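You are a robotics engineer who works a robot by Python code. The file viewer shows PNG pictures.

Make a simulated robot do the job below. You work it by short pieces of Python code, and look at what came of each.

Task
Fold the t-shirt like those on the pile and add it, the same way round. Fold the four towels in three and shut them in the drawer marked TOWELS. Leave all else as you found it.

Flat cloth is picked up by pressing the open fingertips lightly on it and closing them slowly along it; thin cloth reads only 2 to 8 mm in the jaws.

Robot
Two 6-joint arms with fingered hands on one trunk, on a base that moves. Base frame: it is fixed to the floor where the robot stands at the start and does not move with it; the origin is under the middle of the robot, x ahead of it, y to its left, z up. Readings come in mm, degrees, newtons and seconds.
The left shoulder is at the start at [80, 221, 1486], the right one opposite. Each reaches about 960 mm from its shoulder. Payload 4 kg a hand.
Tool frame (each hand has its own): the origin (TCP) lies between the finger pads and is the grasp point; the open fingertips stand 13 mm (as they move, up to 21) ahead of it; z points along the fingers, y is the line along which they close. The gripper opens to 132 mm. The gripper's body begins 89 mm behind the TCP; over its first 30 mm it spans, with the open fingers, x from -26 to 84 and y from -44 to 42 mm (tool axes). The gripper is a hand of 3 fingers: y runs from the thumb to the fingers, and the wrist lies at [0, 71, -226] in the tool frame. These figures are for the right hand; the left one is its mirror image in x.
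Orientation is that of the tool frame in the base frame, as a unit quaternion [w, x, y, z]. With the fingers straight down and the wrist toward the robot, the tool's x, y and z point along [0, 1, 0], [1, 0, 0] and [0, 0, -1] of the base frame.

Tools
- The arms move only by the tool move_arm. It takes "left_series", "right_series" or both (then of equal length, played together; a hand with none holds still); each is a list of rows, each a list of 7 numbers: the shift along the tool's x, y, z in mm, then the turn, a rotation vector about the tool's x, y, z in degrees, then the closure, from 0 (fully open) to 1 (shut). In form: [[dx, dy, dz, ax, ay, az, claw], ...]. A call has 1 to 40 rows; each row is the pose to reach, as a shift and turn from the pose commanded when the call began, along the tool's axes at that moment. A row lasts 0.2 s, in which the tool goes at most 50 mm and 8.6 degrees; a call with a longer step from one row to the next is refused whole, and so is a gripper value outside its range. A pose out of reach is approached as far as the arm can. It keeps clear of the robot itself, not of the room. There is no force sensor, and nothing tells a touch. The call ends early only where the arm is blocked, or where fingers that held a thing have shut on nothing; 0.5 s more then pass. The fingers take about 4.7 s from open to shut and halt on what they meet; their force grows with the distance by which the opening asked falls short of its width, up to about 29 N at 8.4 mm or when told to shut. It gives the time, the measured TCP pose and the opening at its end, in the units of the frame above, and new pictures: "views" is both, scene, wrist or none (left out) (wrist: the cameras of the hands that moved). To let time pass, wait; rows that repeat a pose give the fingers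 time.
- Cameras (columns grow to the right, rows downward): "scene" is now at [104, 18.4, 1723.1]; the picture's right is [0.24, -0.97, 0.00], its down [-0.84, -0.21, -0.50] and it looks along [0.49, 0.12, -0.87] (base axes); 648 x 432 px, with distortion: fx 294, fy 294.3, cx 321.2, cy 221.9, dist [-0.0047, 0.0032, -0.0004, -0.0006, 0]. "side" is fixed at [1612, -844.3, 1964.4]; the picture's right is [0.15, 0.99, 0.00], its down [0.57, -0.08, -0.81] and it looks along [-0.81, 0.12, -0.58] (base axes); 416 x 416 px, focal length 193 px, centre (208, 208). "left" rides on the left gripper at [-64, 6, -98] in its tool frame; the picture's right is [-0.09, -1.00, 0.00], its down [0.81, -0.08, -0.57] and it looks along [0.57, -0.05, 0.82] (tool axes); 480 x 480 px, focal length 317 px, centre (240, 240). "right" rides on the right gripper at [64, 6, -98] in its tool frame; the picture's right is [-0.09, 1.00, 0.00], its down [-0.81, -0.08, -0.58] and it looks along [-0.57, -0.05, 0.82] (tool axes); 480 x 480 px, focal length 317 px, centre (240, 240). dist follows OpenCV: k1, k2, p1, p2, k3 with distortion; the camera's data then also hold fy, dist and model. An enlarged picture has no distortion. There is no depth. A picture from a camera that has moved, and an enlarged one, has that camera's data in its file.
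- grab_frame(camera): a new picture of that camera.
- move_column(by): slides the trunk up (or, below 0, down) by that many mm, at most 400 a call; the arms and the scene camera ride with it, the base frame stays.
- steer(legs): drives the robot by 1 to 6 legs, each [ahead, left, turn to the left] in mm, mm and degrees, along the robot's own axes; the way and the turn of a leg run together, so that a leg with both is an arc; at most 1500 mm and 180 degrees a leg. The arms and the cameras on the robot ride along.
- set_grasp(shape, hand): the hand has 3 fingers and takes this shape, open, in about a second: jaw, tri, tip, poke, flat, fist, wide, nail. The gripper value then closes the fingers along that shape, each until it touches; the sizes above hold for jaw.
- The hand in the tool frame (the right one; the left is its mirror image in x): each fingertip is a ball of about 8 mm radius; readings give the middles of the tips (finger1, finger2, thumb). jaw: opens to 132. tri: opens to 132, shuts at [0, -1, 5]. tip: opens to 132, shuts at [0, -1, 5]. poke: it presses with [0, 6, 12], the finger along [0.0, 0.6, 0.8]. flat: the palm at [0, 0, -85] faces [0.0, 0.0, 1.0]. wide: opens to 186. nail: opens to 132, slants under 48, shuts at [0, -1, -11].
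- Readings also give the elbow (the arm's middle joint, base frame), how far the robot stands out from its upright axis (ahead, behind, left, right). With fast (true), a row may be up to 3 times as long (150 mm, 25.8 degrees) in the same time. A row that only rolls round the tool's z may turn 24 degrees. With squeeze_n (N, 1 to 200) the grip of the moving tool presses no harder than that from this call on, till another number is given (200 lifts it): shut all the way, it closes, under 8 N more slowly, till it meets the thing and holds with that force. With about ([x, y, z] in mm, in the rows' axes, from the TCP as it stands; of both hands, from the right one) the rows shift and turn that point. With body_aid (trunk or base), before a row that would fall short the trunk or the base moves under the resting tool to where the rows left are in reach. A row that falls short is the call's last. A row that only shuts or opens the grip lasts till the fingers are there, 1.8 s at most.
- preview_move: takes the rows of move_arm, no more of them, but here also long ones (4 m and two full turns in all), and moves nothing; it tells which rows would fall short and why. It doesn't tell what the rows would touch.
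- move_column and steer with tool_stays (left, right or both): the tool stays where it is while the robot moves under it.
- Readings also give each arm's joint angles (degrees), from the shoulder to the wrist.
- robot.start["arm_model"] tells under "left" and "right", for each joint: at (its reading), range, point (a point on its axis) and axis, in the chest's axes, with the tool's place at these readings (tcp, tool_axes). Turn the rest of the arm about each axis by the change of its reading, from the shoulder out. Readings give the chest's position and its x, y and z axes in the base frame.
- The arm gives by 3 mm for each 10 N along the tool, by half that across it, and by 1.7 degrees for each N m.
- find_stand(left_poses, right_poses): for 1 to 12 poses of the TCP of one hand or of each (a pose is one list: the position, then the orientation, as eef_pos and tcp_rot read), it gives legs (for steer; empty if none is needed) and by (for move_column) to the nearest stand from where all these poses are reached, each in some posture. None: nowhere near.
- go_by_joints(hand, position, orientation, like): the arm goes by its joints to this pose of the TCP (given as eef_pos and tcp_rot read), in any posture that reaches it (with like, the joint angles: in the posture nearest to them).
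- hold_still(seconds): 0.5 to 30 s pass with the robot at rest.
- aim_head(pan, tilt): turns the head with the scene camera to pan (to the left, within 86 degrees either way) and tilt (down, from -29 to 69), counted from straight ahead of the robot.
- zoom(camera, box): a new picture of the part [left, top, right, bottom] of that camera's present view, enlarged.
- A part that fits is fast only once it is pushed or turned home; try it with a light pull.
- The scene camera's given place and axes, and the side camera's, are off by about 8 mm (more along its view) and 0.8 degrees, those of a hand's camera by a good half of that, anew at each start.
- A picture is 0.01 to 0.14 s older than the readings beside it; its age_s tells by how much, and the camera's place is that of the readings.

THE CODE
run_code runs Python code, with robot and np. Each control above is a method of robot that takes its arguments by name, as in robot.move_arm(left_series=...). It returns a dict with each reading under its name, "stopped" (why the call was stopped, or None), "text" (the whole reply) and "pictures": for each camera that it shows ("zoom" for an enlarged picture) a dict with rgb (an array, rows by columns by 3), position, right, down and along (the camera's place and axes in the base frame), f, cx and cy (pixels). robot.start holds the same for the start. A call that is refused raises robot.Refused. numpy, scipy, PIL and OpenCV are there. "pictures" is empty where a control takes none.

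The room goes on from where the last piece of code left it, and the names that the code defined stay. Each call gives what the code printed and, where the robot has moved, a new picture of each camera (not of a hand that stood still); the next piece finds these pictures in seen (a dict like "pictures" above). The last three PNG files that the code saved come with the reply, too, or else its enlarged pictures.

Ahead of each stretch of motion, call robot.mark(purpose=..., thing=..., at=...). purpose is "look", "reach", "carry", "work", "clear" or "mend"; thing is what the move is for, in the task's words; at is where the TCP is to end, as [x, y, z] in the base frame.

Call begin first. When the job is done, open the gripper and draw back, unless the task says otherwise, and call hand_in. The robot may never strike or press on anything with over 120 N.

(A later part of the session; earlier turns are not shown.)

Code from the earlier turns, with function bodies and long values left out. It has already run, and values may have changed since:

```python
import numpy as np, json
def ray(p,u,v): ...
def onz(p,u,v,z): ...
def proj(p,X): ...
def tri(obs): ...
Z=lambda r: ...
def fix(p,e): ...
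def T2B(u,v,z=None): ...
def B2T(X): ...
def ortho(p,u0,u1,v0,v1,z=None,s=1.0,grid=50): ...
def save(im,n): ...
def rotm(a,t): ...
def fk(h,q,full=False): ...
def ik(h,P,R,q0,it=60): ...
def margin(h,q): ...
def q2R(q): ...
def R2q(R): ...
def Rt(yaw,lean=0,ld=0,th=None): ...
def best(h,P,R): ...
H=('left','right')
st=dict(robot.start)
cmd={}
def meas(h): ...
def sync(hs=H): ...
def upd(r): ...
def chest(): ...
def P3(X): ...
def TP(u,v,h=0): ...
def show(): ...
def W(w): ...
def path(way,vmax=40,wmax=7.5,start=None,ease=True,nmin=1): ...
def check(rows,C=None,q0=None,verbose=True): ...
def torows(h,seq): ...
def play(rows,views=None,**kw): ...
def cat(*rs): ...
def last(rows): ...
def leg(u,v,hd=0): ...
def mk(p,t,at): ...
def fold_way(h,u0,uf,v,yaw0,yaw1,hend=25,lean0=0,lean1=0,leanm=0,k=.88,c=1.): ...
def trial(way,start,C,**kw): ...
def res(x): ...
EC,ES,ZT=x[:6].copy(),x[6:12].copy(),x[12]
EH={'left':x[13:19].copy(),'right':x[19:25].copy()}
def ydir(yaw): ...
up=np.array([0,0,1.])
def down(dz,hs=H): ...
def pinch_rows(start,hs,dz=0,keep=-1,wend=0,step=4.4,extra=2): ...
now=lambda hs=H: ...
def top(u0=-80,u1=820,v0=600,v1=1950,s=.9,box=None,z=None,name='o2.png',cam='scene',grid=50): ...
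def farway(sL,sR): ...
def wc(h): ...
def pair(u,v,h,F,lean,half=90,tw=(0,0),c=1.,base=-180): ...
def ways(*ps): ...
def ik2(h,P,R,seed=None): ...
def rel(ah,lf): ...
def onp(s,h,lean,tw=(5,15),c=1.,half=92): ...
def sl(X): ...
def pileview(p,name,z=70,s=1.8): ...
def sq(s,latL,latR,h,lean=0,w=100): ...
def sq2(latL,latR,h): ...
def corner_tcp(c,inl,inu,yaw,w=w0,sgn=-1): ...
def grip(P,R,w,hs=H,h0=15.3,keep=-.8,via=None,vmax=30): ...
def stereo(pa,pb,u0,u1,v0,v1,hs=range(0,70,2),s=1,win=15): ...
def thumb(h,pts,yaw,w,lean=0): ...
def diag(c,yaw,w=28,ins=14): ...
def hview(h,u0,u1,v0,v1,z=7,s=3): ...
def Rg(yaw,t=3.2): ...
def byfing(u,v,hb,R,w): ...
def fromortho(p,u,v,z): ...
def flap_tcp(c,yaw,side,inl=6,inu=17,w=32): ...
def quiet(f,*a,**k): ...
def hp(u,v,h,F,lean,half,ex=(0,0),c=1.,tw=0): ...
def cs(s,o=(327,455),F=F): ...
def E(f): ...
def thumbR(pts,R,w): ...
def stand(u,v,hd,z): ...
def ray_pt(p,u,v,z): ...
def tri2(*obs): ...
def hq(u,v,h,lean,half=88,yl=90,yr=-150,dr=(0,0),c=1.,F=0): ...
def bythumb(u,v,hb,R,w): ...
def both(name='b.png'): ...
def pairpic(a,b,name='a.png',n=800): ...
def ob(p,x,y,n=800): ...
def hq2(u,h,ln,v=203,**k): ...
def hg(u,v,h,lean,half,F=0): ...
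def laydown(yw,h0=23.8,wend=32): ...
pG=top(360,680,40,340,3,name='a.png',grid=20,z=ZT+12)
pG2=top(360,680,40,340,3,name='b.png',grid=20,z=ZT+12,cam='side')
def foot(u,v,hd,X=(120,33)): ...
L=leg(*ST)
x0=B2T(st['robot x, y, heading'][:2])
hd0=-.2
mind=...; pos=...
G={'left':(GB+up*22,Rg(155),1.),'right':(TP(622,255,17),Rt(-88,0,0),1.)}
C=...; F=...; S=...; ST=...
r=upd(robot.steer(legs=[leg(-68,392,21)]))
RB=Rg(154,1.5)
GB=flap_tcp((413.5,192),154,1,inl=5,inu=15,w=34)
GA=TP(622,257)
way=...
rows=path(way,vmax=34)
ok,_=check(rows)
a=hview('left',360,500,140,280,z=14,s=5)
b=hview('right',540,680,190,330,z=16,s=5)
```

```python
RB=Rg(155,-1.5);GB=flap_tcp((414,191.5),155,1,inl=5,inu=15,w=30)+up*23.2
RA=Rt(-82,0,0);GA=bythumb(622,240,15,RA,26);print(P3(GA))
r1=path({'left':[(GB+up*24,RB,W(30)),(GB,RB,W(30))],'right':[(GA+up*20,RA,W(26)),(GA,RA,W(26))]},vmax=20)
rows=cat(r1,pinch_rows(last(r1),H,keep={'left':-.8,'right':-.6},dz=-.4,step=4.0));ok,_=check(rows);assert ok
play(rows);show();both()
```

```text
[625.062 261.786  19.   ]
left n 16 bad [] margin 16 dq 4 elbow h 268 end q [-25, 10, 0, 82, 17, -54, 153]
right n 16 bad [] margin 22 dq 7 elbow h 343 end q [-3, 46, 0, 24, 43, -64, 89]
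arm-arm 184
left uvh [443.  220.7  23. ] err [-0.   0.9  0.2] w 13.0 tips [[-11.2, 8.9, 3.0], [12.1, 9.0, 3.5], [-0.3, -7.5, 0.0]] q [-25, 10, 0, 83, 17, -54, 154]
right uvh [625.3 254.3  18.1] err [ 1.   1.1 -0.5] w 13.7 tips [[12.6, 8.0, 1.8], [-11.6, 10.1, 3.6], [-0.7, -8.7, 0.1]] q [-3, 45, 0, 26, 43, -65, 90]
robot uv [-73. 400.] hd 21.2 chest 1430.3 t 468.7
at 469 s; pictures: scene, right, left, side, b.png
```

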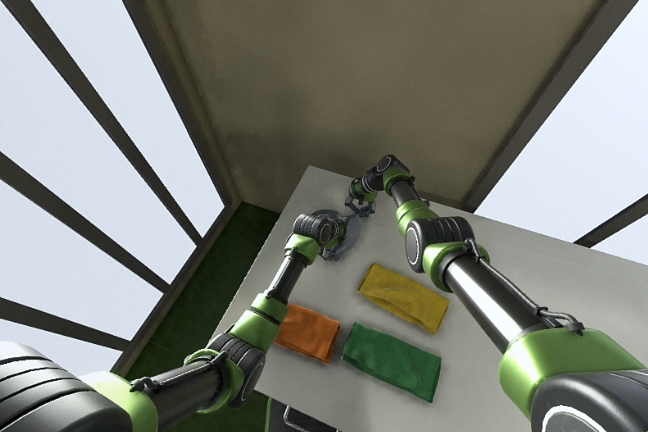

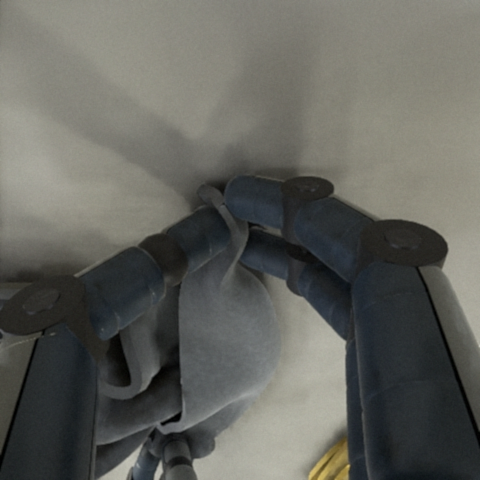

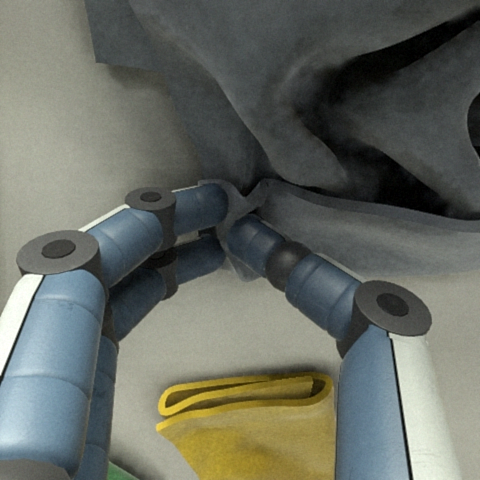

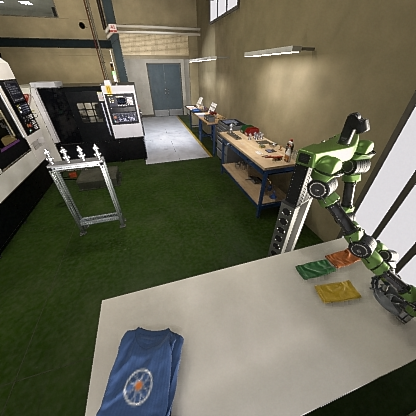

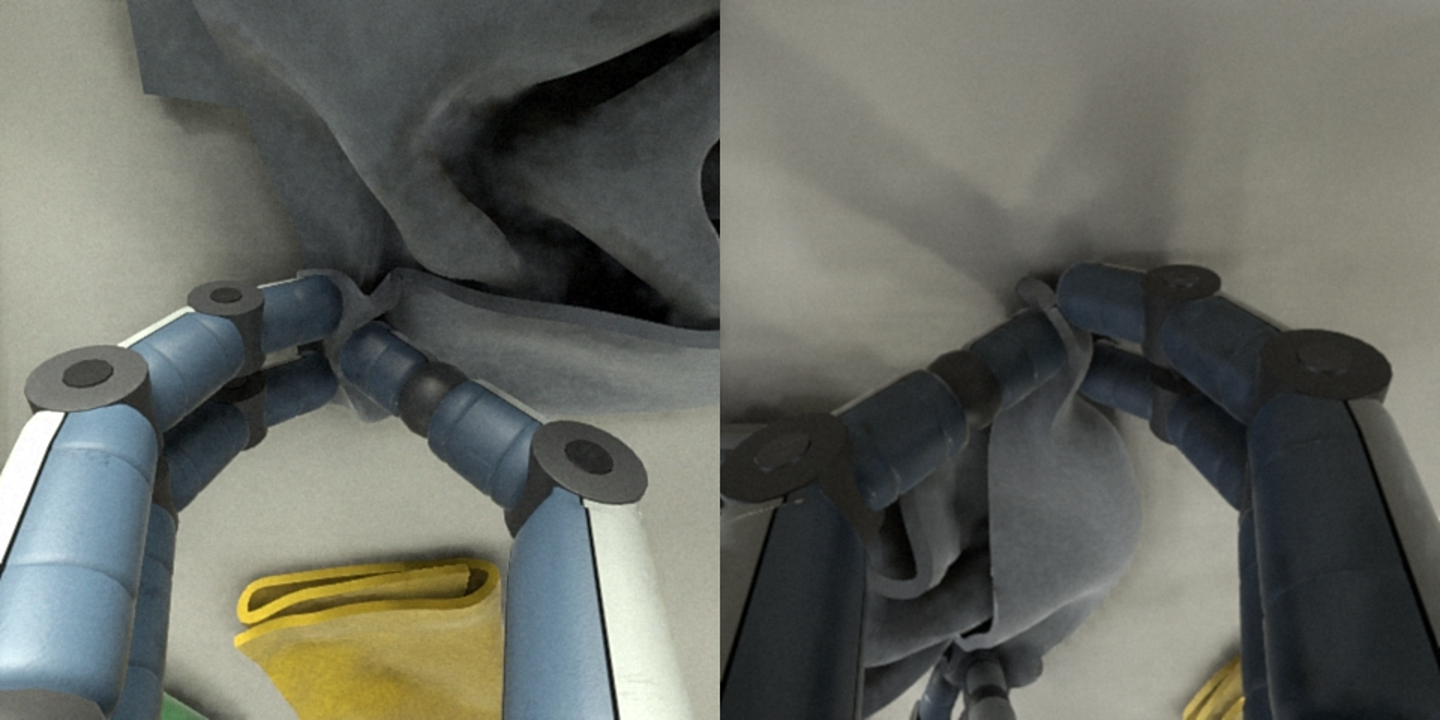

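```python
F=12
def q_(s): return cs(s,(292,200),F)
way=ways({'left':(TP(445,185,90),Rt(145,8,40),1.),'right':(TP(612,250,88),Rt(-88,10,30),1.)},hq(520,180,235,30,half=92,F=42,yl=90,yr=-135),hq(*q_(245),335,48,half=93,F=20,yr=-125),hq(*q_(255),400,58,half=93,F=F,yr=-122))
rows=path(way,vmax=30);ok,_=check(rows);assert ok
pv=robot.preview_move(**{h+'_series':torows(h,rows[h]) for h in H});assert 'every row' in pv['text'],pv['text']
mk('work','grey towel: lift it so that it hangs open',rows['left'][-1][0])
play(rows);show()
def bright(z_,k=1.7): z_=dict(z_);z_['rgb']=np.clip((z_['rgb'].astype(float)-15)*k,0,255).astype(np.uint8);return z_
zc=fix(Z(robot.zoom(camera='scene',box=[235,110,395,270])),EC);zs=fix(Z(robot.zoom(camera='side',box=[340,240,416,316])),ES)
pairpic(bright(zc),bright(zs));both()
```

```text
left n 17 bad [] margin 20 dq 8 elbow h 268 end q [-2, 19, 0, 119, 46, -85, 80]
right n 17 bad [] margin 21 dq 14 elbow h 268 end q [-19, 10, 0, 126, 7, -53, 129]
arm-arm 173
left uvh [520.6  54.6 400.9] err [-1.7  1.1  0.9] w 11.5 tips [[-12.1, 8.0, 2.7], [11.9, 7.4, 2.7], [-0.1, -5.5, 0.1]] q [-2, 19, 0, 120, 46, -86, 80]
right uvh [559.9 237.5 400.1] err [-0.9  0.3  0.1] w 11.5 tips [[11.8, 7.3, 1.1], [-12.5, 7.7, 3.6], [-0.7, -8.7, 0.1]] q [-19, 9, 0, 127, 7, -53, 129]
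robot uv [-73. 400.] hd 21.2 chest 1430.3 t 473.3
at 474 s; pictures: scene, right, left, side, a.png, b.png
```

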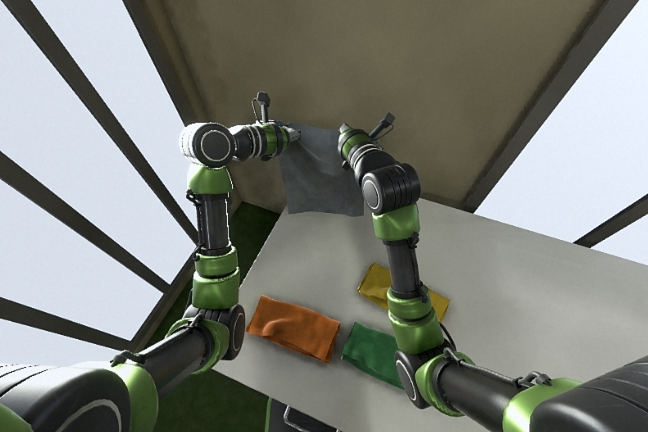

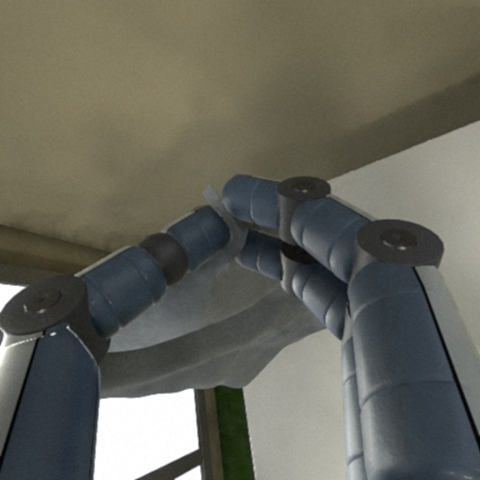

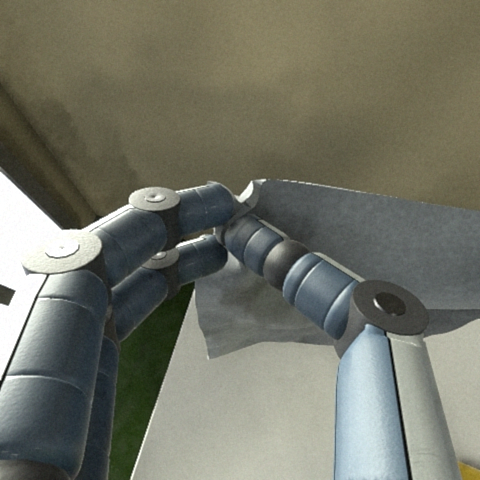

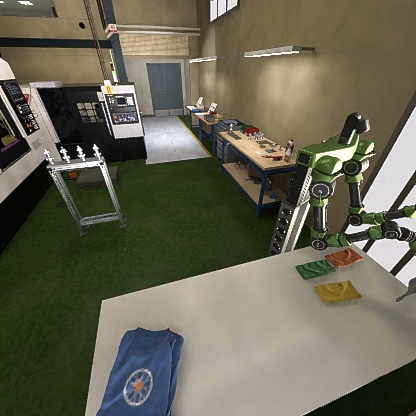

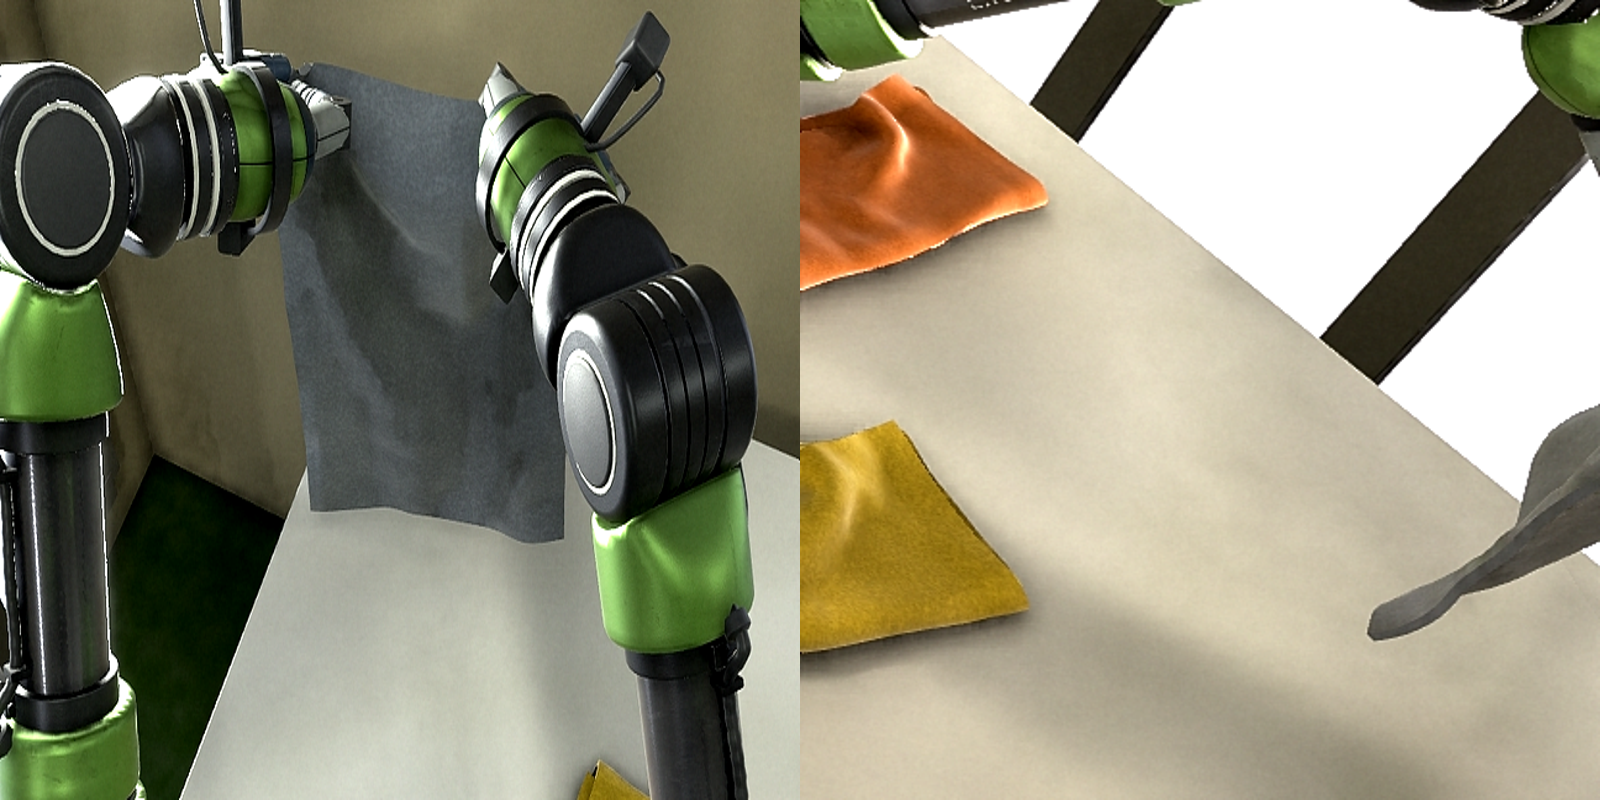

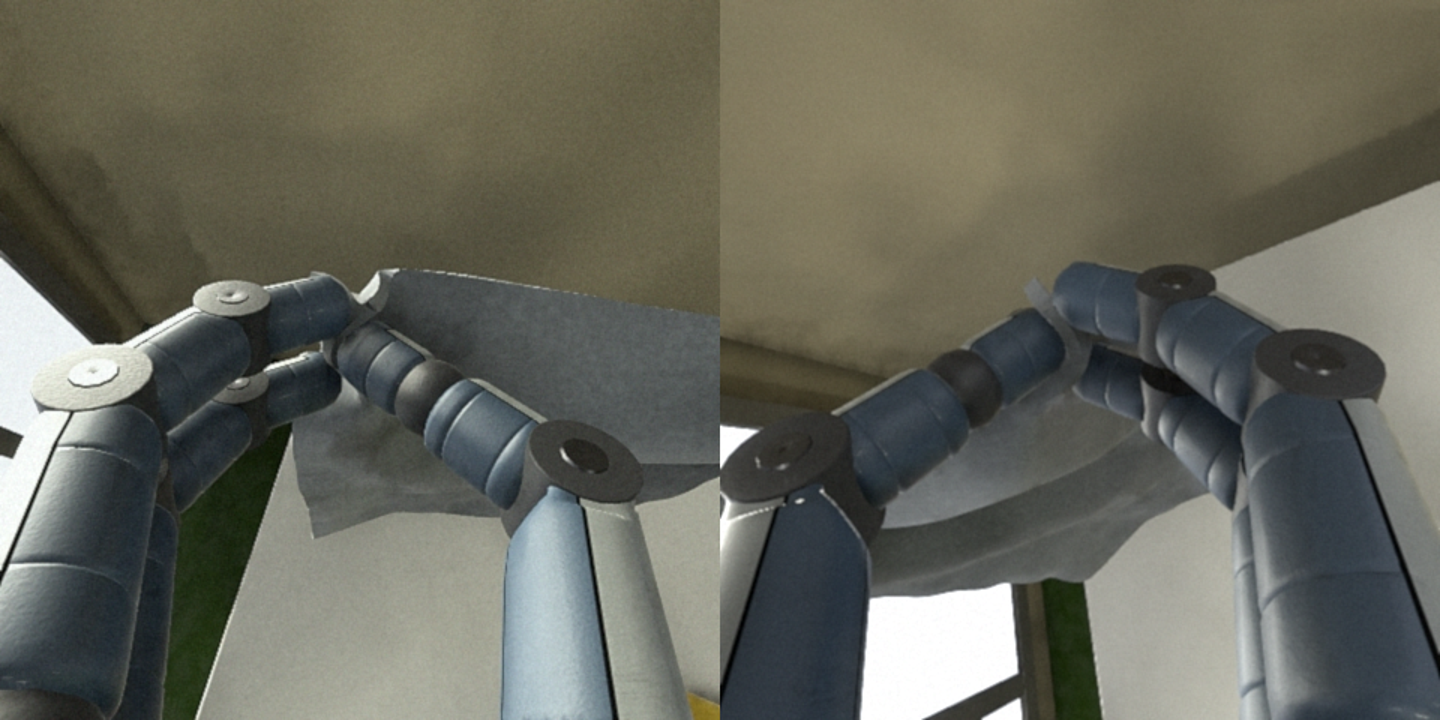

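```python
show()
pl=wc('left');pr=wc('right')
print('right',tri2(ob(zc,564,540),ob(zs,574,638)))
print('left',tri2(ob(zc,311,510),(pl,208,359)),tri2(ob(zc,311,510),(pl,208,359),(pr,243,388)))
zr=bright(fix(Z(robot.zoom(camera='right',box=[130,130,350,350])),EH['right']));zl=bright(fix(Z(robot.zoom(camera='left',box=[130,130,350,350])),EH['left']));pairpic(zl,zr)
```

```text
left uvh [520.6  54.6 400.9] err [-1.7  1.1  0.9] w 11.5 tips [[-12.1, 8.0, 2.7], [11.9, 7.4, 2.7], [-0.1, -5.5, 0.1]] q [-2, 19, 0, 120, 46, -86, 80]
right uvh [559.9 237.5 400.1] err [-0.9  0.3  0.1] w 11.5 tips [[11.8, 7.3, 1.1], [-12.5, 7.7, 3.6], [-0.7, -8.7, 0.1]] q [-19, 9, 0, 127, 7, -53, 129]
robot uv [-73. 400.] hd 21.2 chest 1430.3 t 473.3
right (array([551.6, 282.9,  97.8]), [2.2, 2.2])
left (array([488.4,  51. ,  89.5]), [1.9, 1.9]) (array([486.3,  51. ,  96.6]), [3.9, 1.7, 2.7])
at 476 s; pictures: a.png
```

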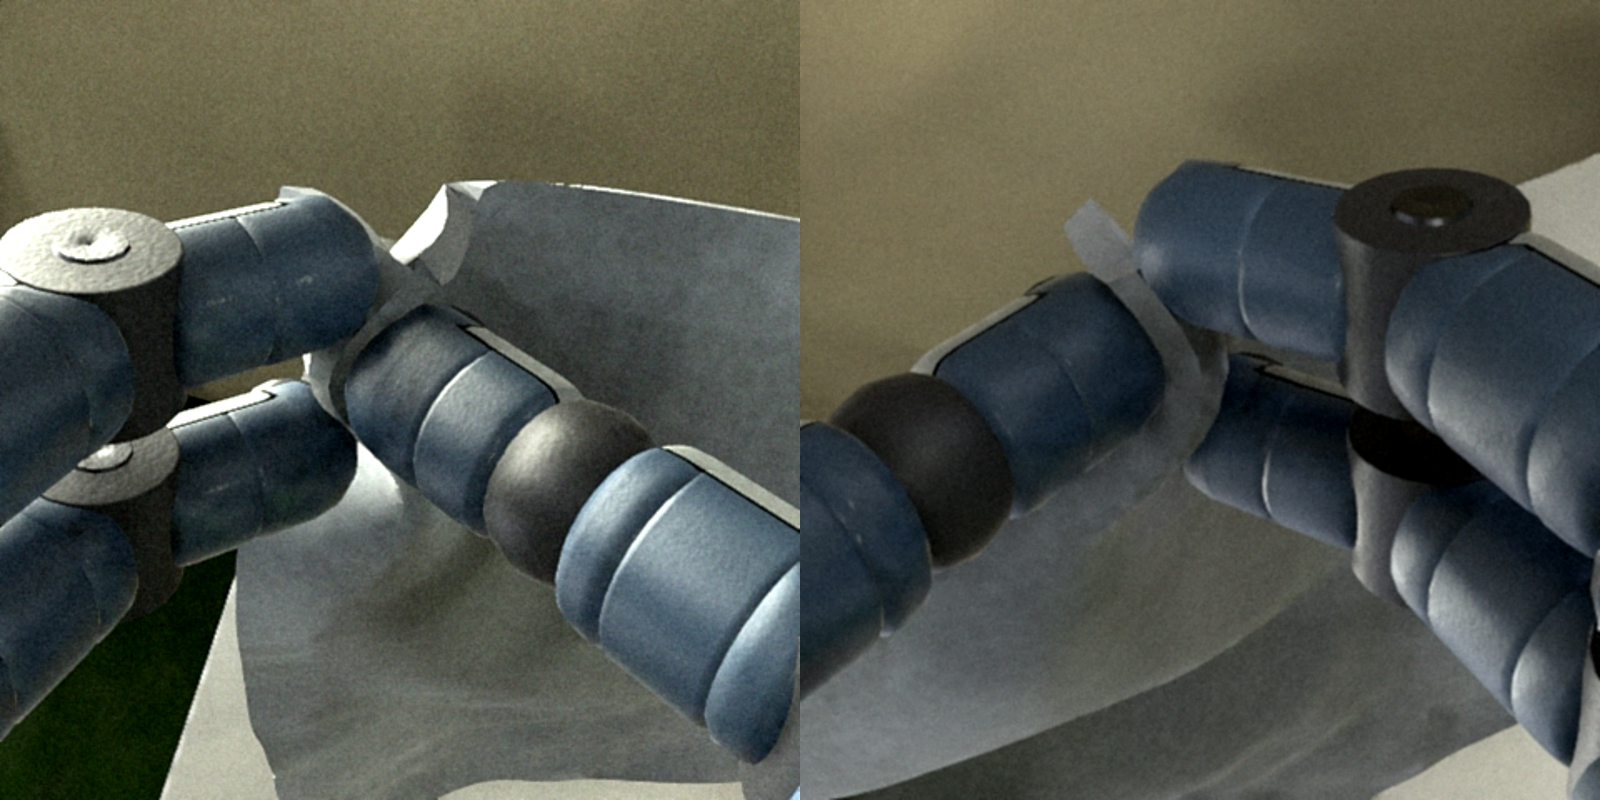

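```python
def g_(s,h,ln,lat=4,dz=-14,ds=0,yr=-122):
    u,v=q_(s);d=ydir(F+90)*lat;P=P3(TP(u,v)+d)
    return hq(P[0],P[1],h,ln,half=93,F=F,yr=yr,dr=(ds,dz))
ht=400-(90-4)
way=ways(g_(266,ht+18,54,0),g_(240,ht-4,52,2),g_(193,ht-30,48,3),g_(133,ht-75,42,4,-12,4),g_(62,ht-142,34,4,-10,8),g_(2,108,25,4,-8,10))
rows=path(way,vmax=24);ok,_=check(rows);assert ok
pv=robot.preview_move(**{h+'_series':torows(h,rows[h]) for h in H});assert 'every row' in pv['text'],pv['text']
mk('work','grey towel: lay it out flat',rows['left'][-1][0])
play(rows);show()
pG=top(220,620,-20,380,2.2,name='a.png',grid=20,z=ZT+6.5)
pG2=top(220,620,-20,380,2.2,name='b.png',grid=20,cam='side',z=ZT+6.5)
```

```text
left n 20 bad [] margin 22 dq 3 elbow h 256 end q [3, -18, 0, 122, 44, -90, 75]
right n 20 bad [] margin 9 dq 3 elbow h 256 end q [-38, -22, 0, 121, -7, -43, 163]
arm-arm 186
left uvh [272.7 104.4 108.7] err [-1.1  0.1  0.7] w 11.5 tips [[-12.3, 6.7, 2.8], [11.7, 9.6, 2.1], [-0.1, -5.5, 0.1]] q [3, -18, 0, 123, 44, -89, 75]
right uvh [320.8 284.5 100.3] err [-1.4 -0.2  0.3] w 11.2 tips [[11.8, 7.3, 1.1], [-12.5, 7.7, 3.6], [-0.5, -7.3, -0.2]] q [-38, -22, 0, 122, -8, -43, 164]
robot uv [-73. 400.] hd 21.2 chest 1430.3 t 481.0
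at 481 s; pictures: scene, right, left, side, a.png, b.png
```

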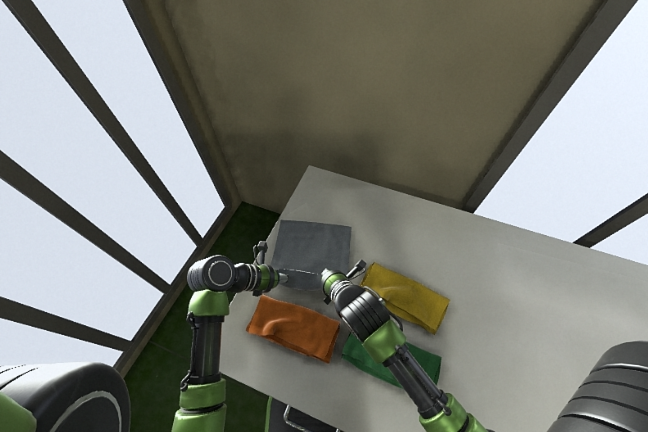

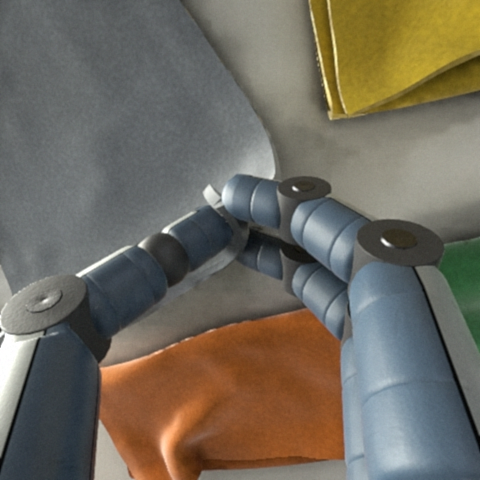

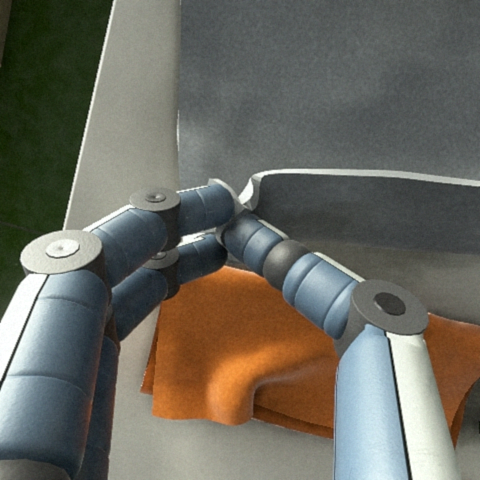

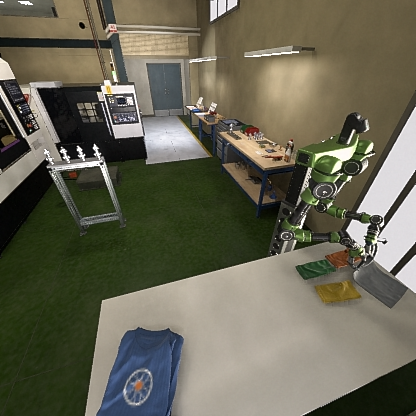

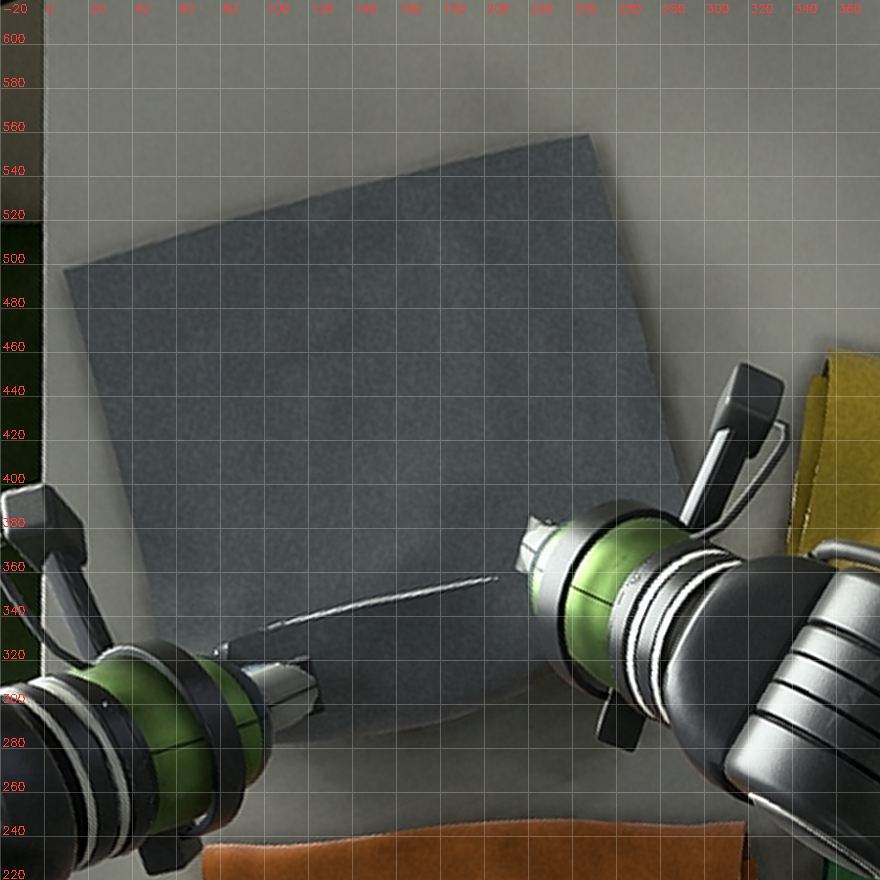

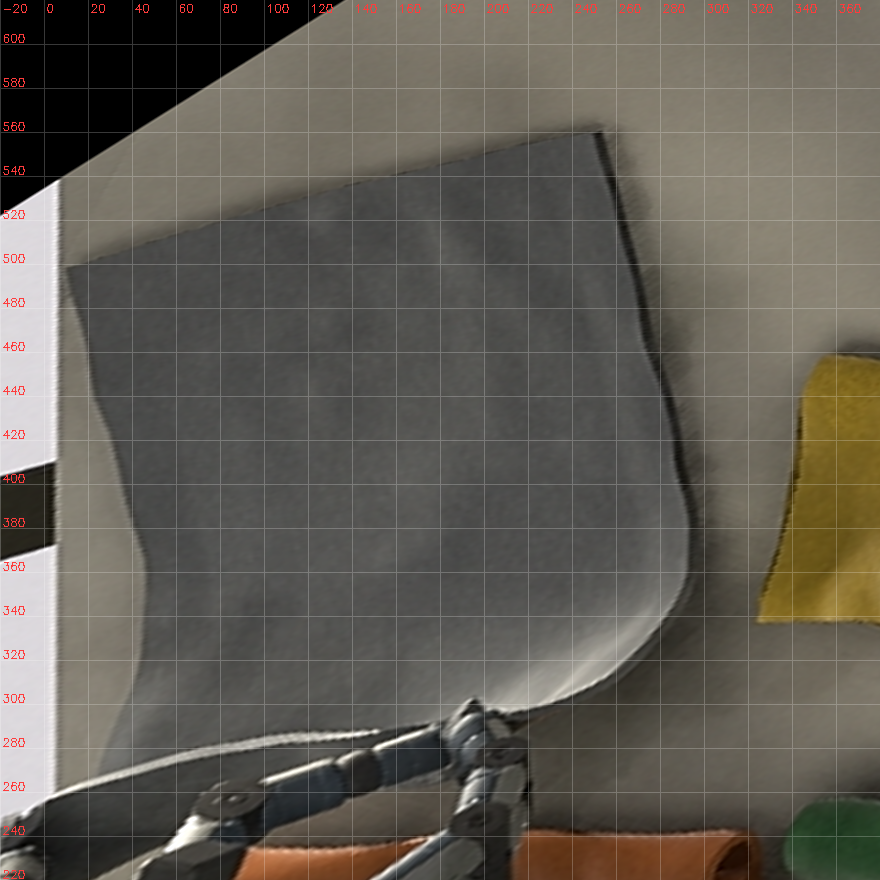

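```python
F=14.4;O=TP(307.5,185.2)
def sl(s,l,h=0): return O+ydir(F)*s+ydir(F-90)*l+up*h      # l: to the right
def SL(P): return np.round([(P-O)@ydir(F),(P-O)@ydir(F-90),P[2]-O[2]],1)
for h in H:print(h,SL(cmd[h][0]))
way={'left':[(sl(4,-80,96),Rt(F+90,22,F),1.),(sl(38,-81,82),Rt(F+90,16,F),1.),(sl(66,-82,54),Rt(F+90,8,F),1.),(sl(77,-82,31),Rg(F+90),1.)],
     'right':[(sl(-4,104,78),Rt(F-122,22,F),1.),(sl(20,105,68),Rt(F-124,18,F),1.),(sl(42,105,50),Rt(F-126,14,F),1.),(sl(54,105,36),Rt(F-128,12,F),1.)]}
rows=path(way,vmax=18);ok,_=check(rows);assert ok
mk('work','grey towel: fold the near third over',rows['left'][-1][0])
play(rows);show()
pG=top(220,620,-20,380,2.2,name='a.png',grid=20,z=ZT+8)
pG2=top(220,620,-20,380,2.2,name='c.png',grid=20,cam='side',z=ZT+8);both()
```

```text
left [-12.6 -86.4 108. ]
right [-10.4  99.9 100. ]
left n 9 bad [] margin 19 dq 6 elbow h 257 end q [-4, 9, 0, 85, 37, -96, 91]
right n 9 bad [] margin 11 dq 6 elbow h 257 end q [-23, -9, 0, 104, 13, -48, 150]
arm-arm 185
left uvh [361.2  86.6  31.5] err [-0.5 -0.   0.5] w 11.2 tips [[-12.3, 6.7, 2.8], [11.7, 9.6, 2.1], [-0.1, -5.5, 0.1]] q [-4, 9, 0, 87, 37, -96, 91]
right uvh [385.3 273.6  36.6] err [-0.6 -0.3  0.6] w 10.8 tips [[11.8, 7.3, 1.1], [-12.5, 7.7, 3.6], [-0.5, -7.3, -0.2]] q [-24, -10, 0, 105, 13, -48, 150]
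robot uv [-73. 400.] hd 21.2 chest 1430.3 t 483.8
at 484 s; pictures: scene, right, left, side, a.png, c.png, b.png
```

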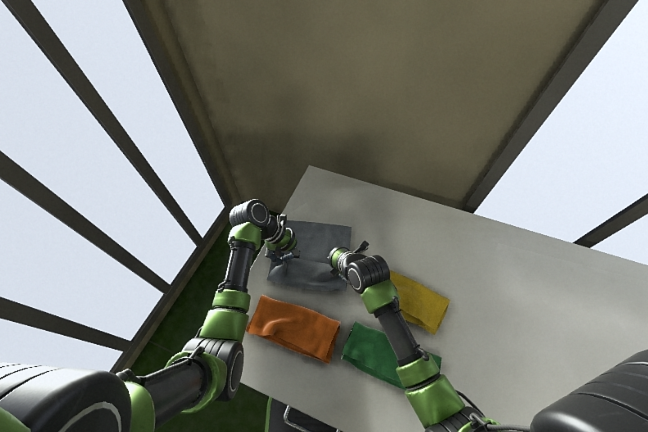

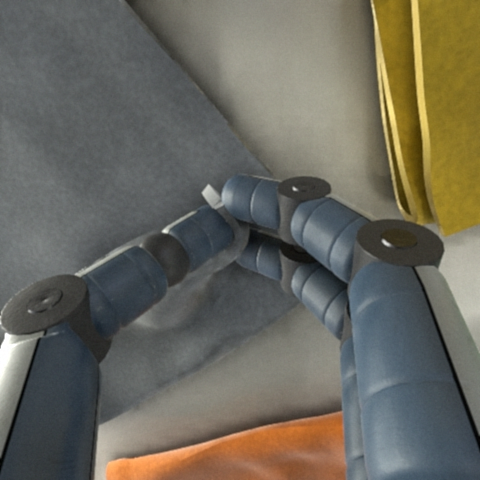

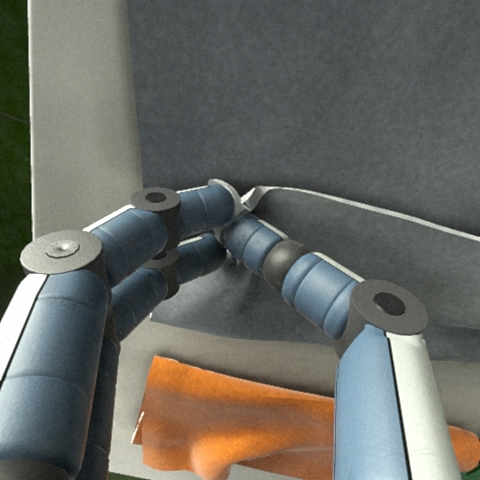

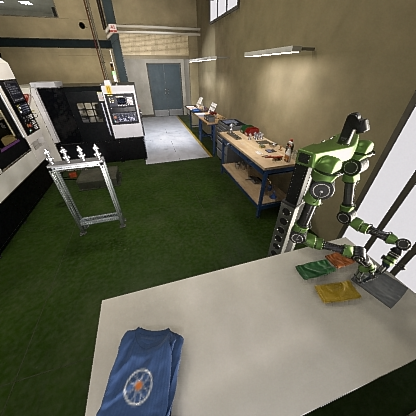

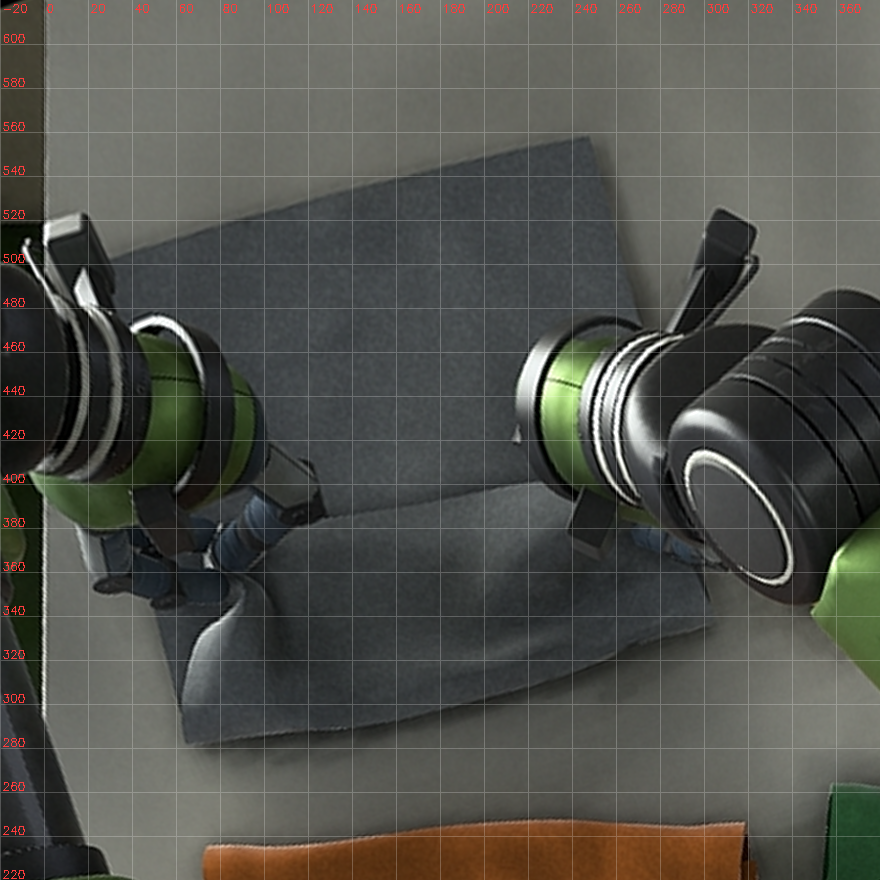

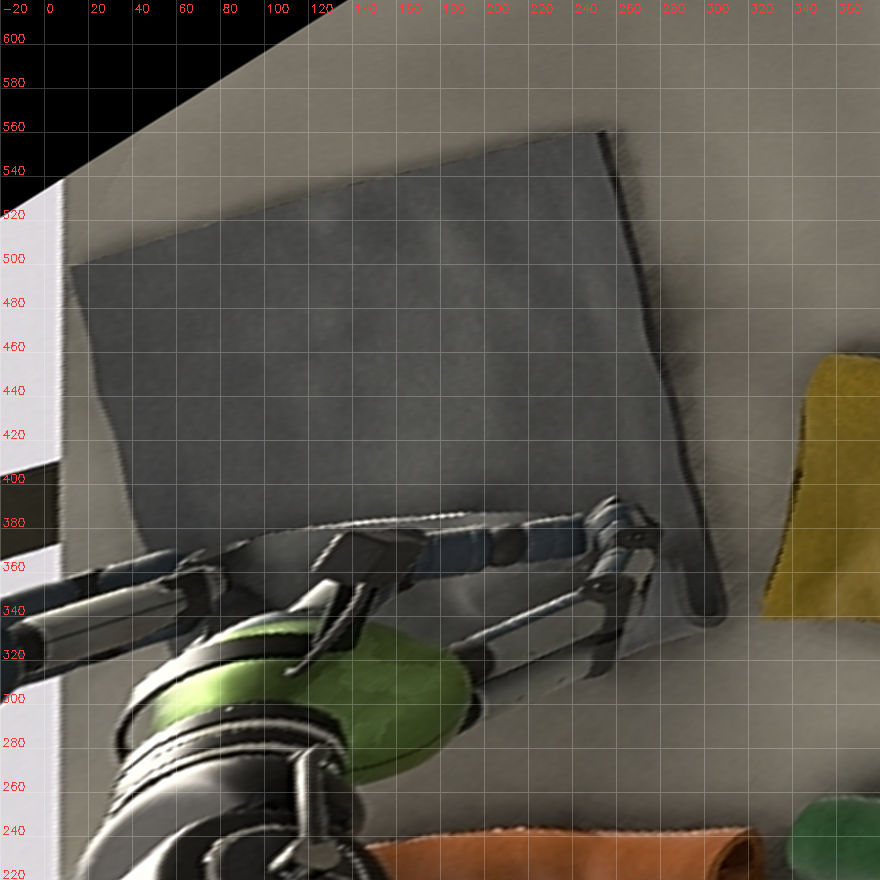

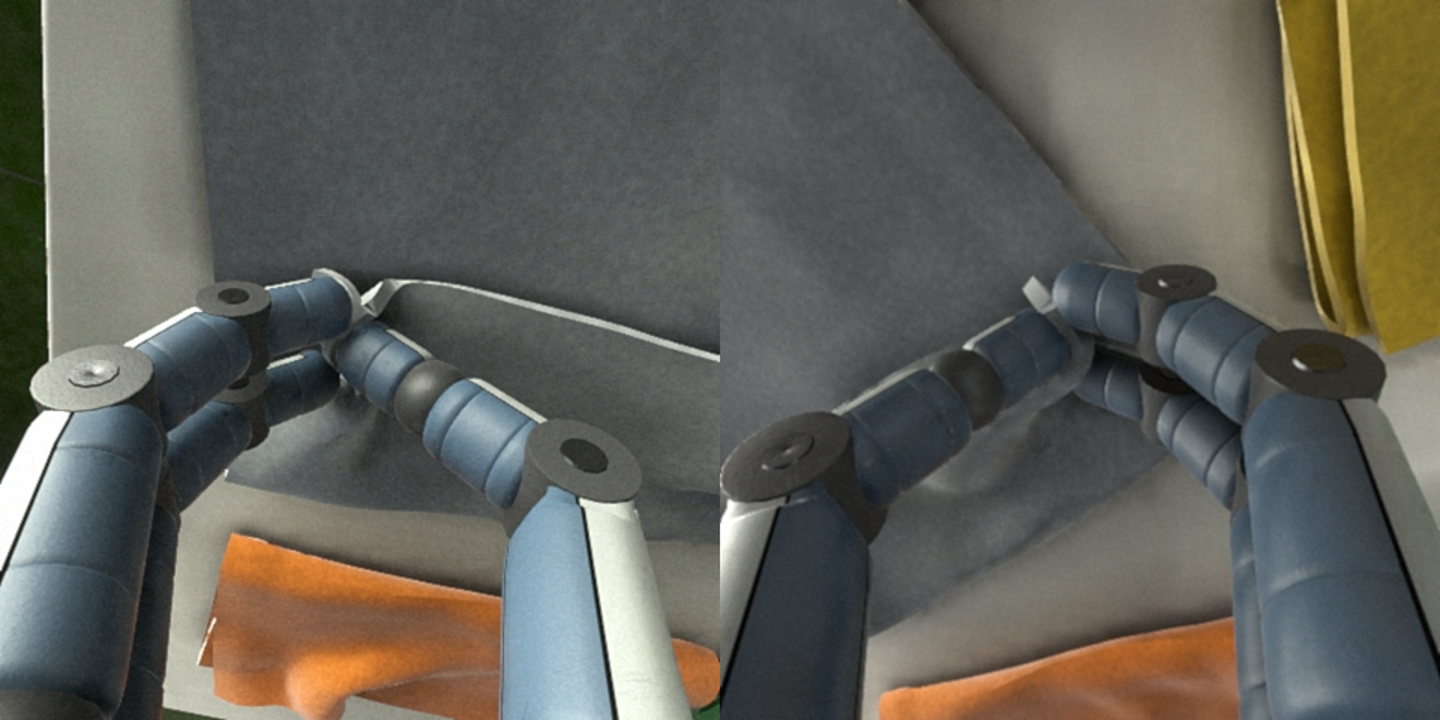

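```python
RL=cmd['left'][1];RR=Rt(F-128,14,F);yr=RR[:,1]*[1,1,0];yl=ydir(F+90)
PL=sl(77,-83,23.8)
L=[(sl(77,-82,27),RL,1.),(PL,RL,1.),(PL,RL,1.)]+[(PL+yl*(w-8)/2*.9,RL,W(w)) for w in (10,14.4,18.8,23.2,27.6,32,35,35)]
PR=sl(68,106,41)
Rr=[(sl(59,105,38),RR,1.),(sl(65,106,40),RR,1.),(PR,RR,1.)]+[(PR-yr*(w-8)/2*.5+up*(w-10)*.25,RR,W(w)) for w in (10,14.4,18.8,23.2,27.6,32,36,36)]
r2={'left':L,'right':Rr}
yw={'left':F+90,'right':F-90}
PG={'left':flap_tcp((497.5,9),yw['left'],1,inl=5,inu=17.5,w=36),'right':flap_tcp((559,248),yw['right'],-1,inl=5,inu=17.5,w=36)}
r3=path({'left':[(L[-1][0]+up*26,RL,W(36)),(PG['left']+up*58-ydir(F)*45,Rg(yw['left'],2),W(36)),(PG['left']+up*46,Rg(yw['left'],2),W(36))],
         'right':[(Rr[-1][0]+up*24+ydir(F)*6,RR,W(36)),(PG['right']+up*62-ydir(F)*45,Rt(yw['right']-10,4,F),W(36)),(PG['right']+up*46,Rg(yw['right'],2),W(36))]},start=last(r2),vmax=26)
rows=cat(r2,r3);ok,_=check(rows);assert ok
play(r2)
mk('reach','grey towel: far corners',PG['left']+up*16)
play(r3);show()
pG=top(220,620,-20,380,2.2,name='a.png',grid=20,z=ZT+8)
pG2=top(220,620,-20,380,2.2,name='c.png',grid=20,cam='side',z=ZT+8)
a=hview('left',410,550,-30,110,z=6.5,s=5);b=hview('right',470,610,170,310,z=6.5,s=5)
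save(np.hstack([a,b]),'b.png')
```

```text
left n 20 bad [] margin 16 dq 7 elbow h 269 end q [-3, 33, 0, 52, 38, -88, 84]
right n 20 bad [] margin 22 dq 10 elbow h 256 end q [-11, 28, 0, 61, 37, -78, 103]
arm-arm 177
left uvh [488.1  43.1  46.3] err [-0.4  0.7  0.3] w 35.3 tips [[-12.5, 26.3, 6.2], [11.8, 25.3, 5.1], [0.2, -26.3, 4.2]] q [-3, 32, 0, 54, 38, -89, 85]
right uvh [533.5 222.1  46.2] err [-0.7 -0.4  0.2] w 34.6 tips [[11.1, 25.5, 6.0], [-12.6, 26.0, 4.7], [-0.4, -27.0, 3.9]] q [-11, 27, 0, 63, 37, -79, 104]
robot uv [-73. 400.] hd 21.2 chest 1430.3 t 489.2
at 489 s; pictures: scene, right, left, side, a.png, c.png, b.png
```

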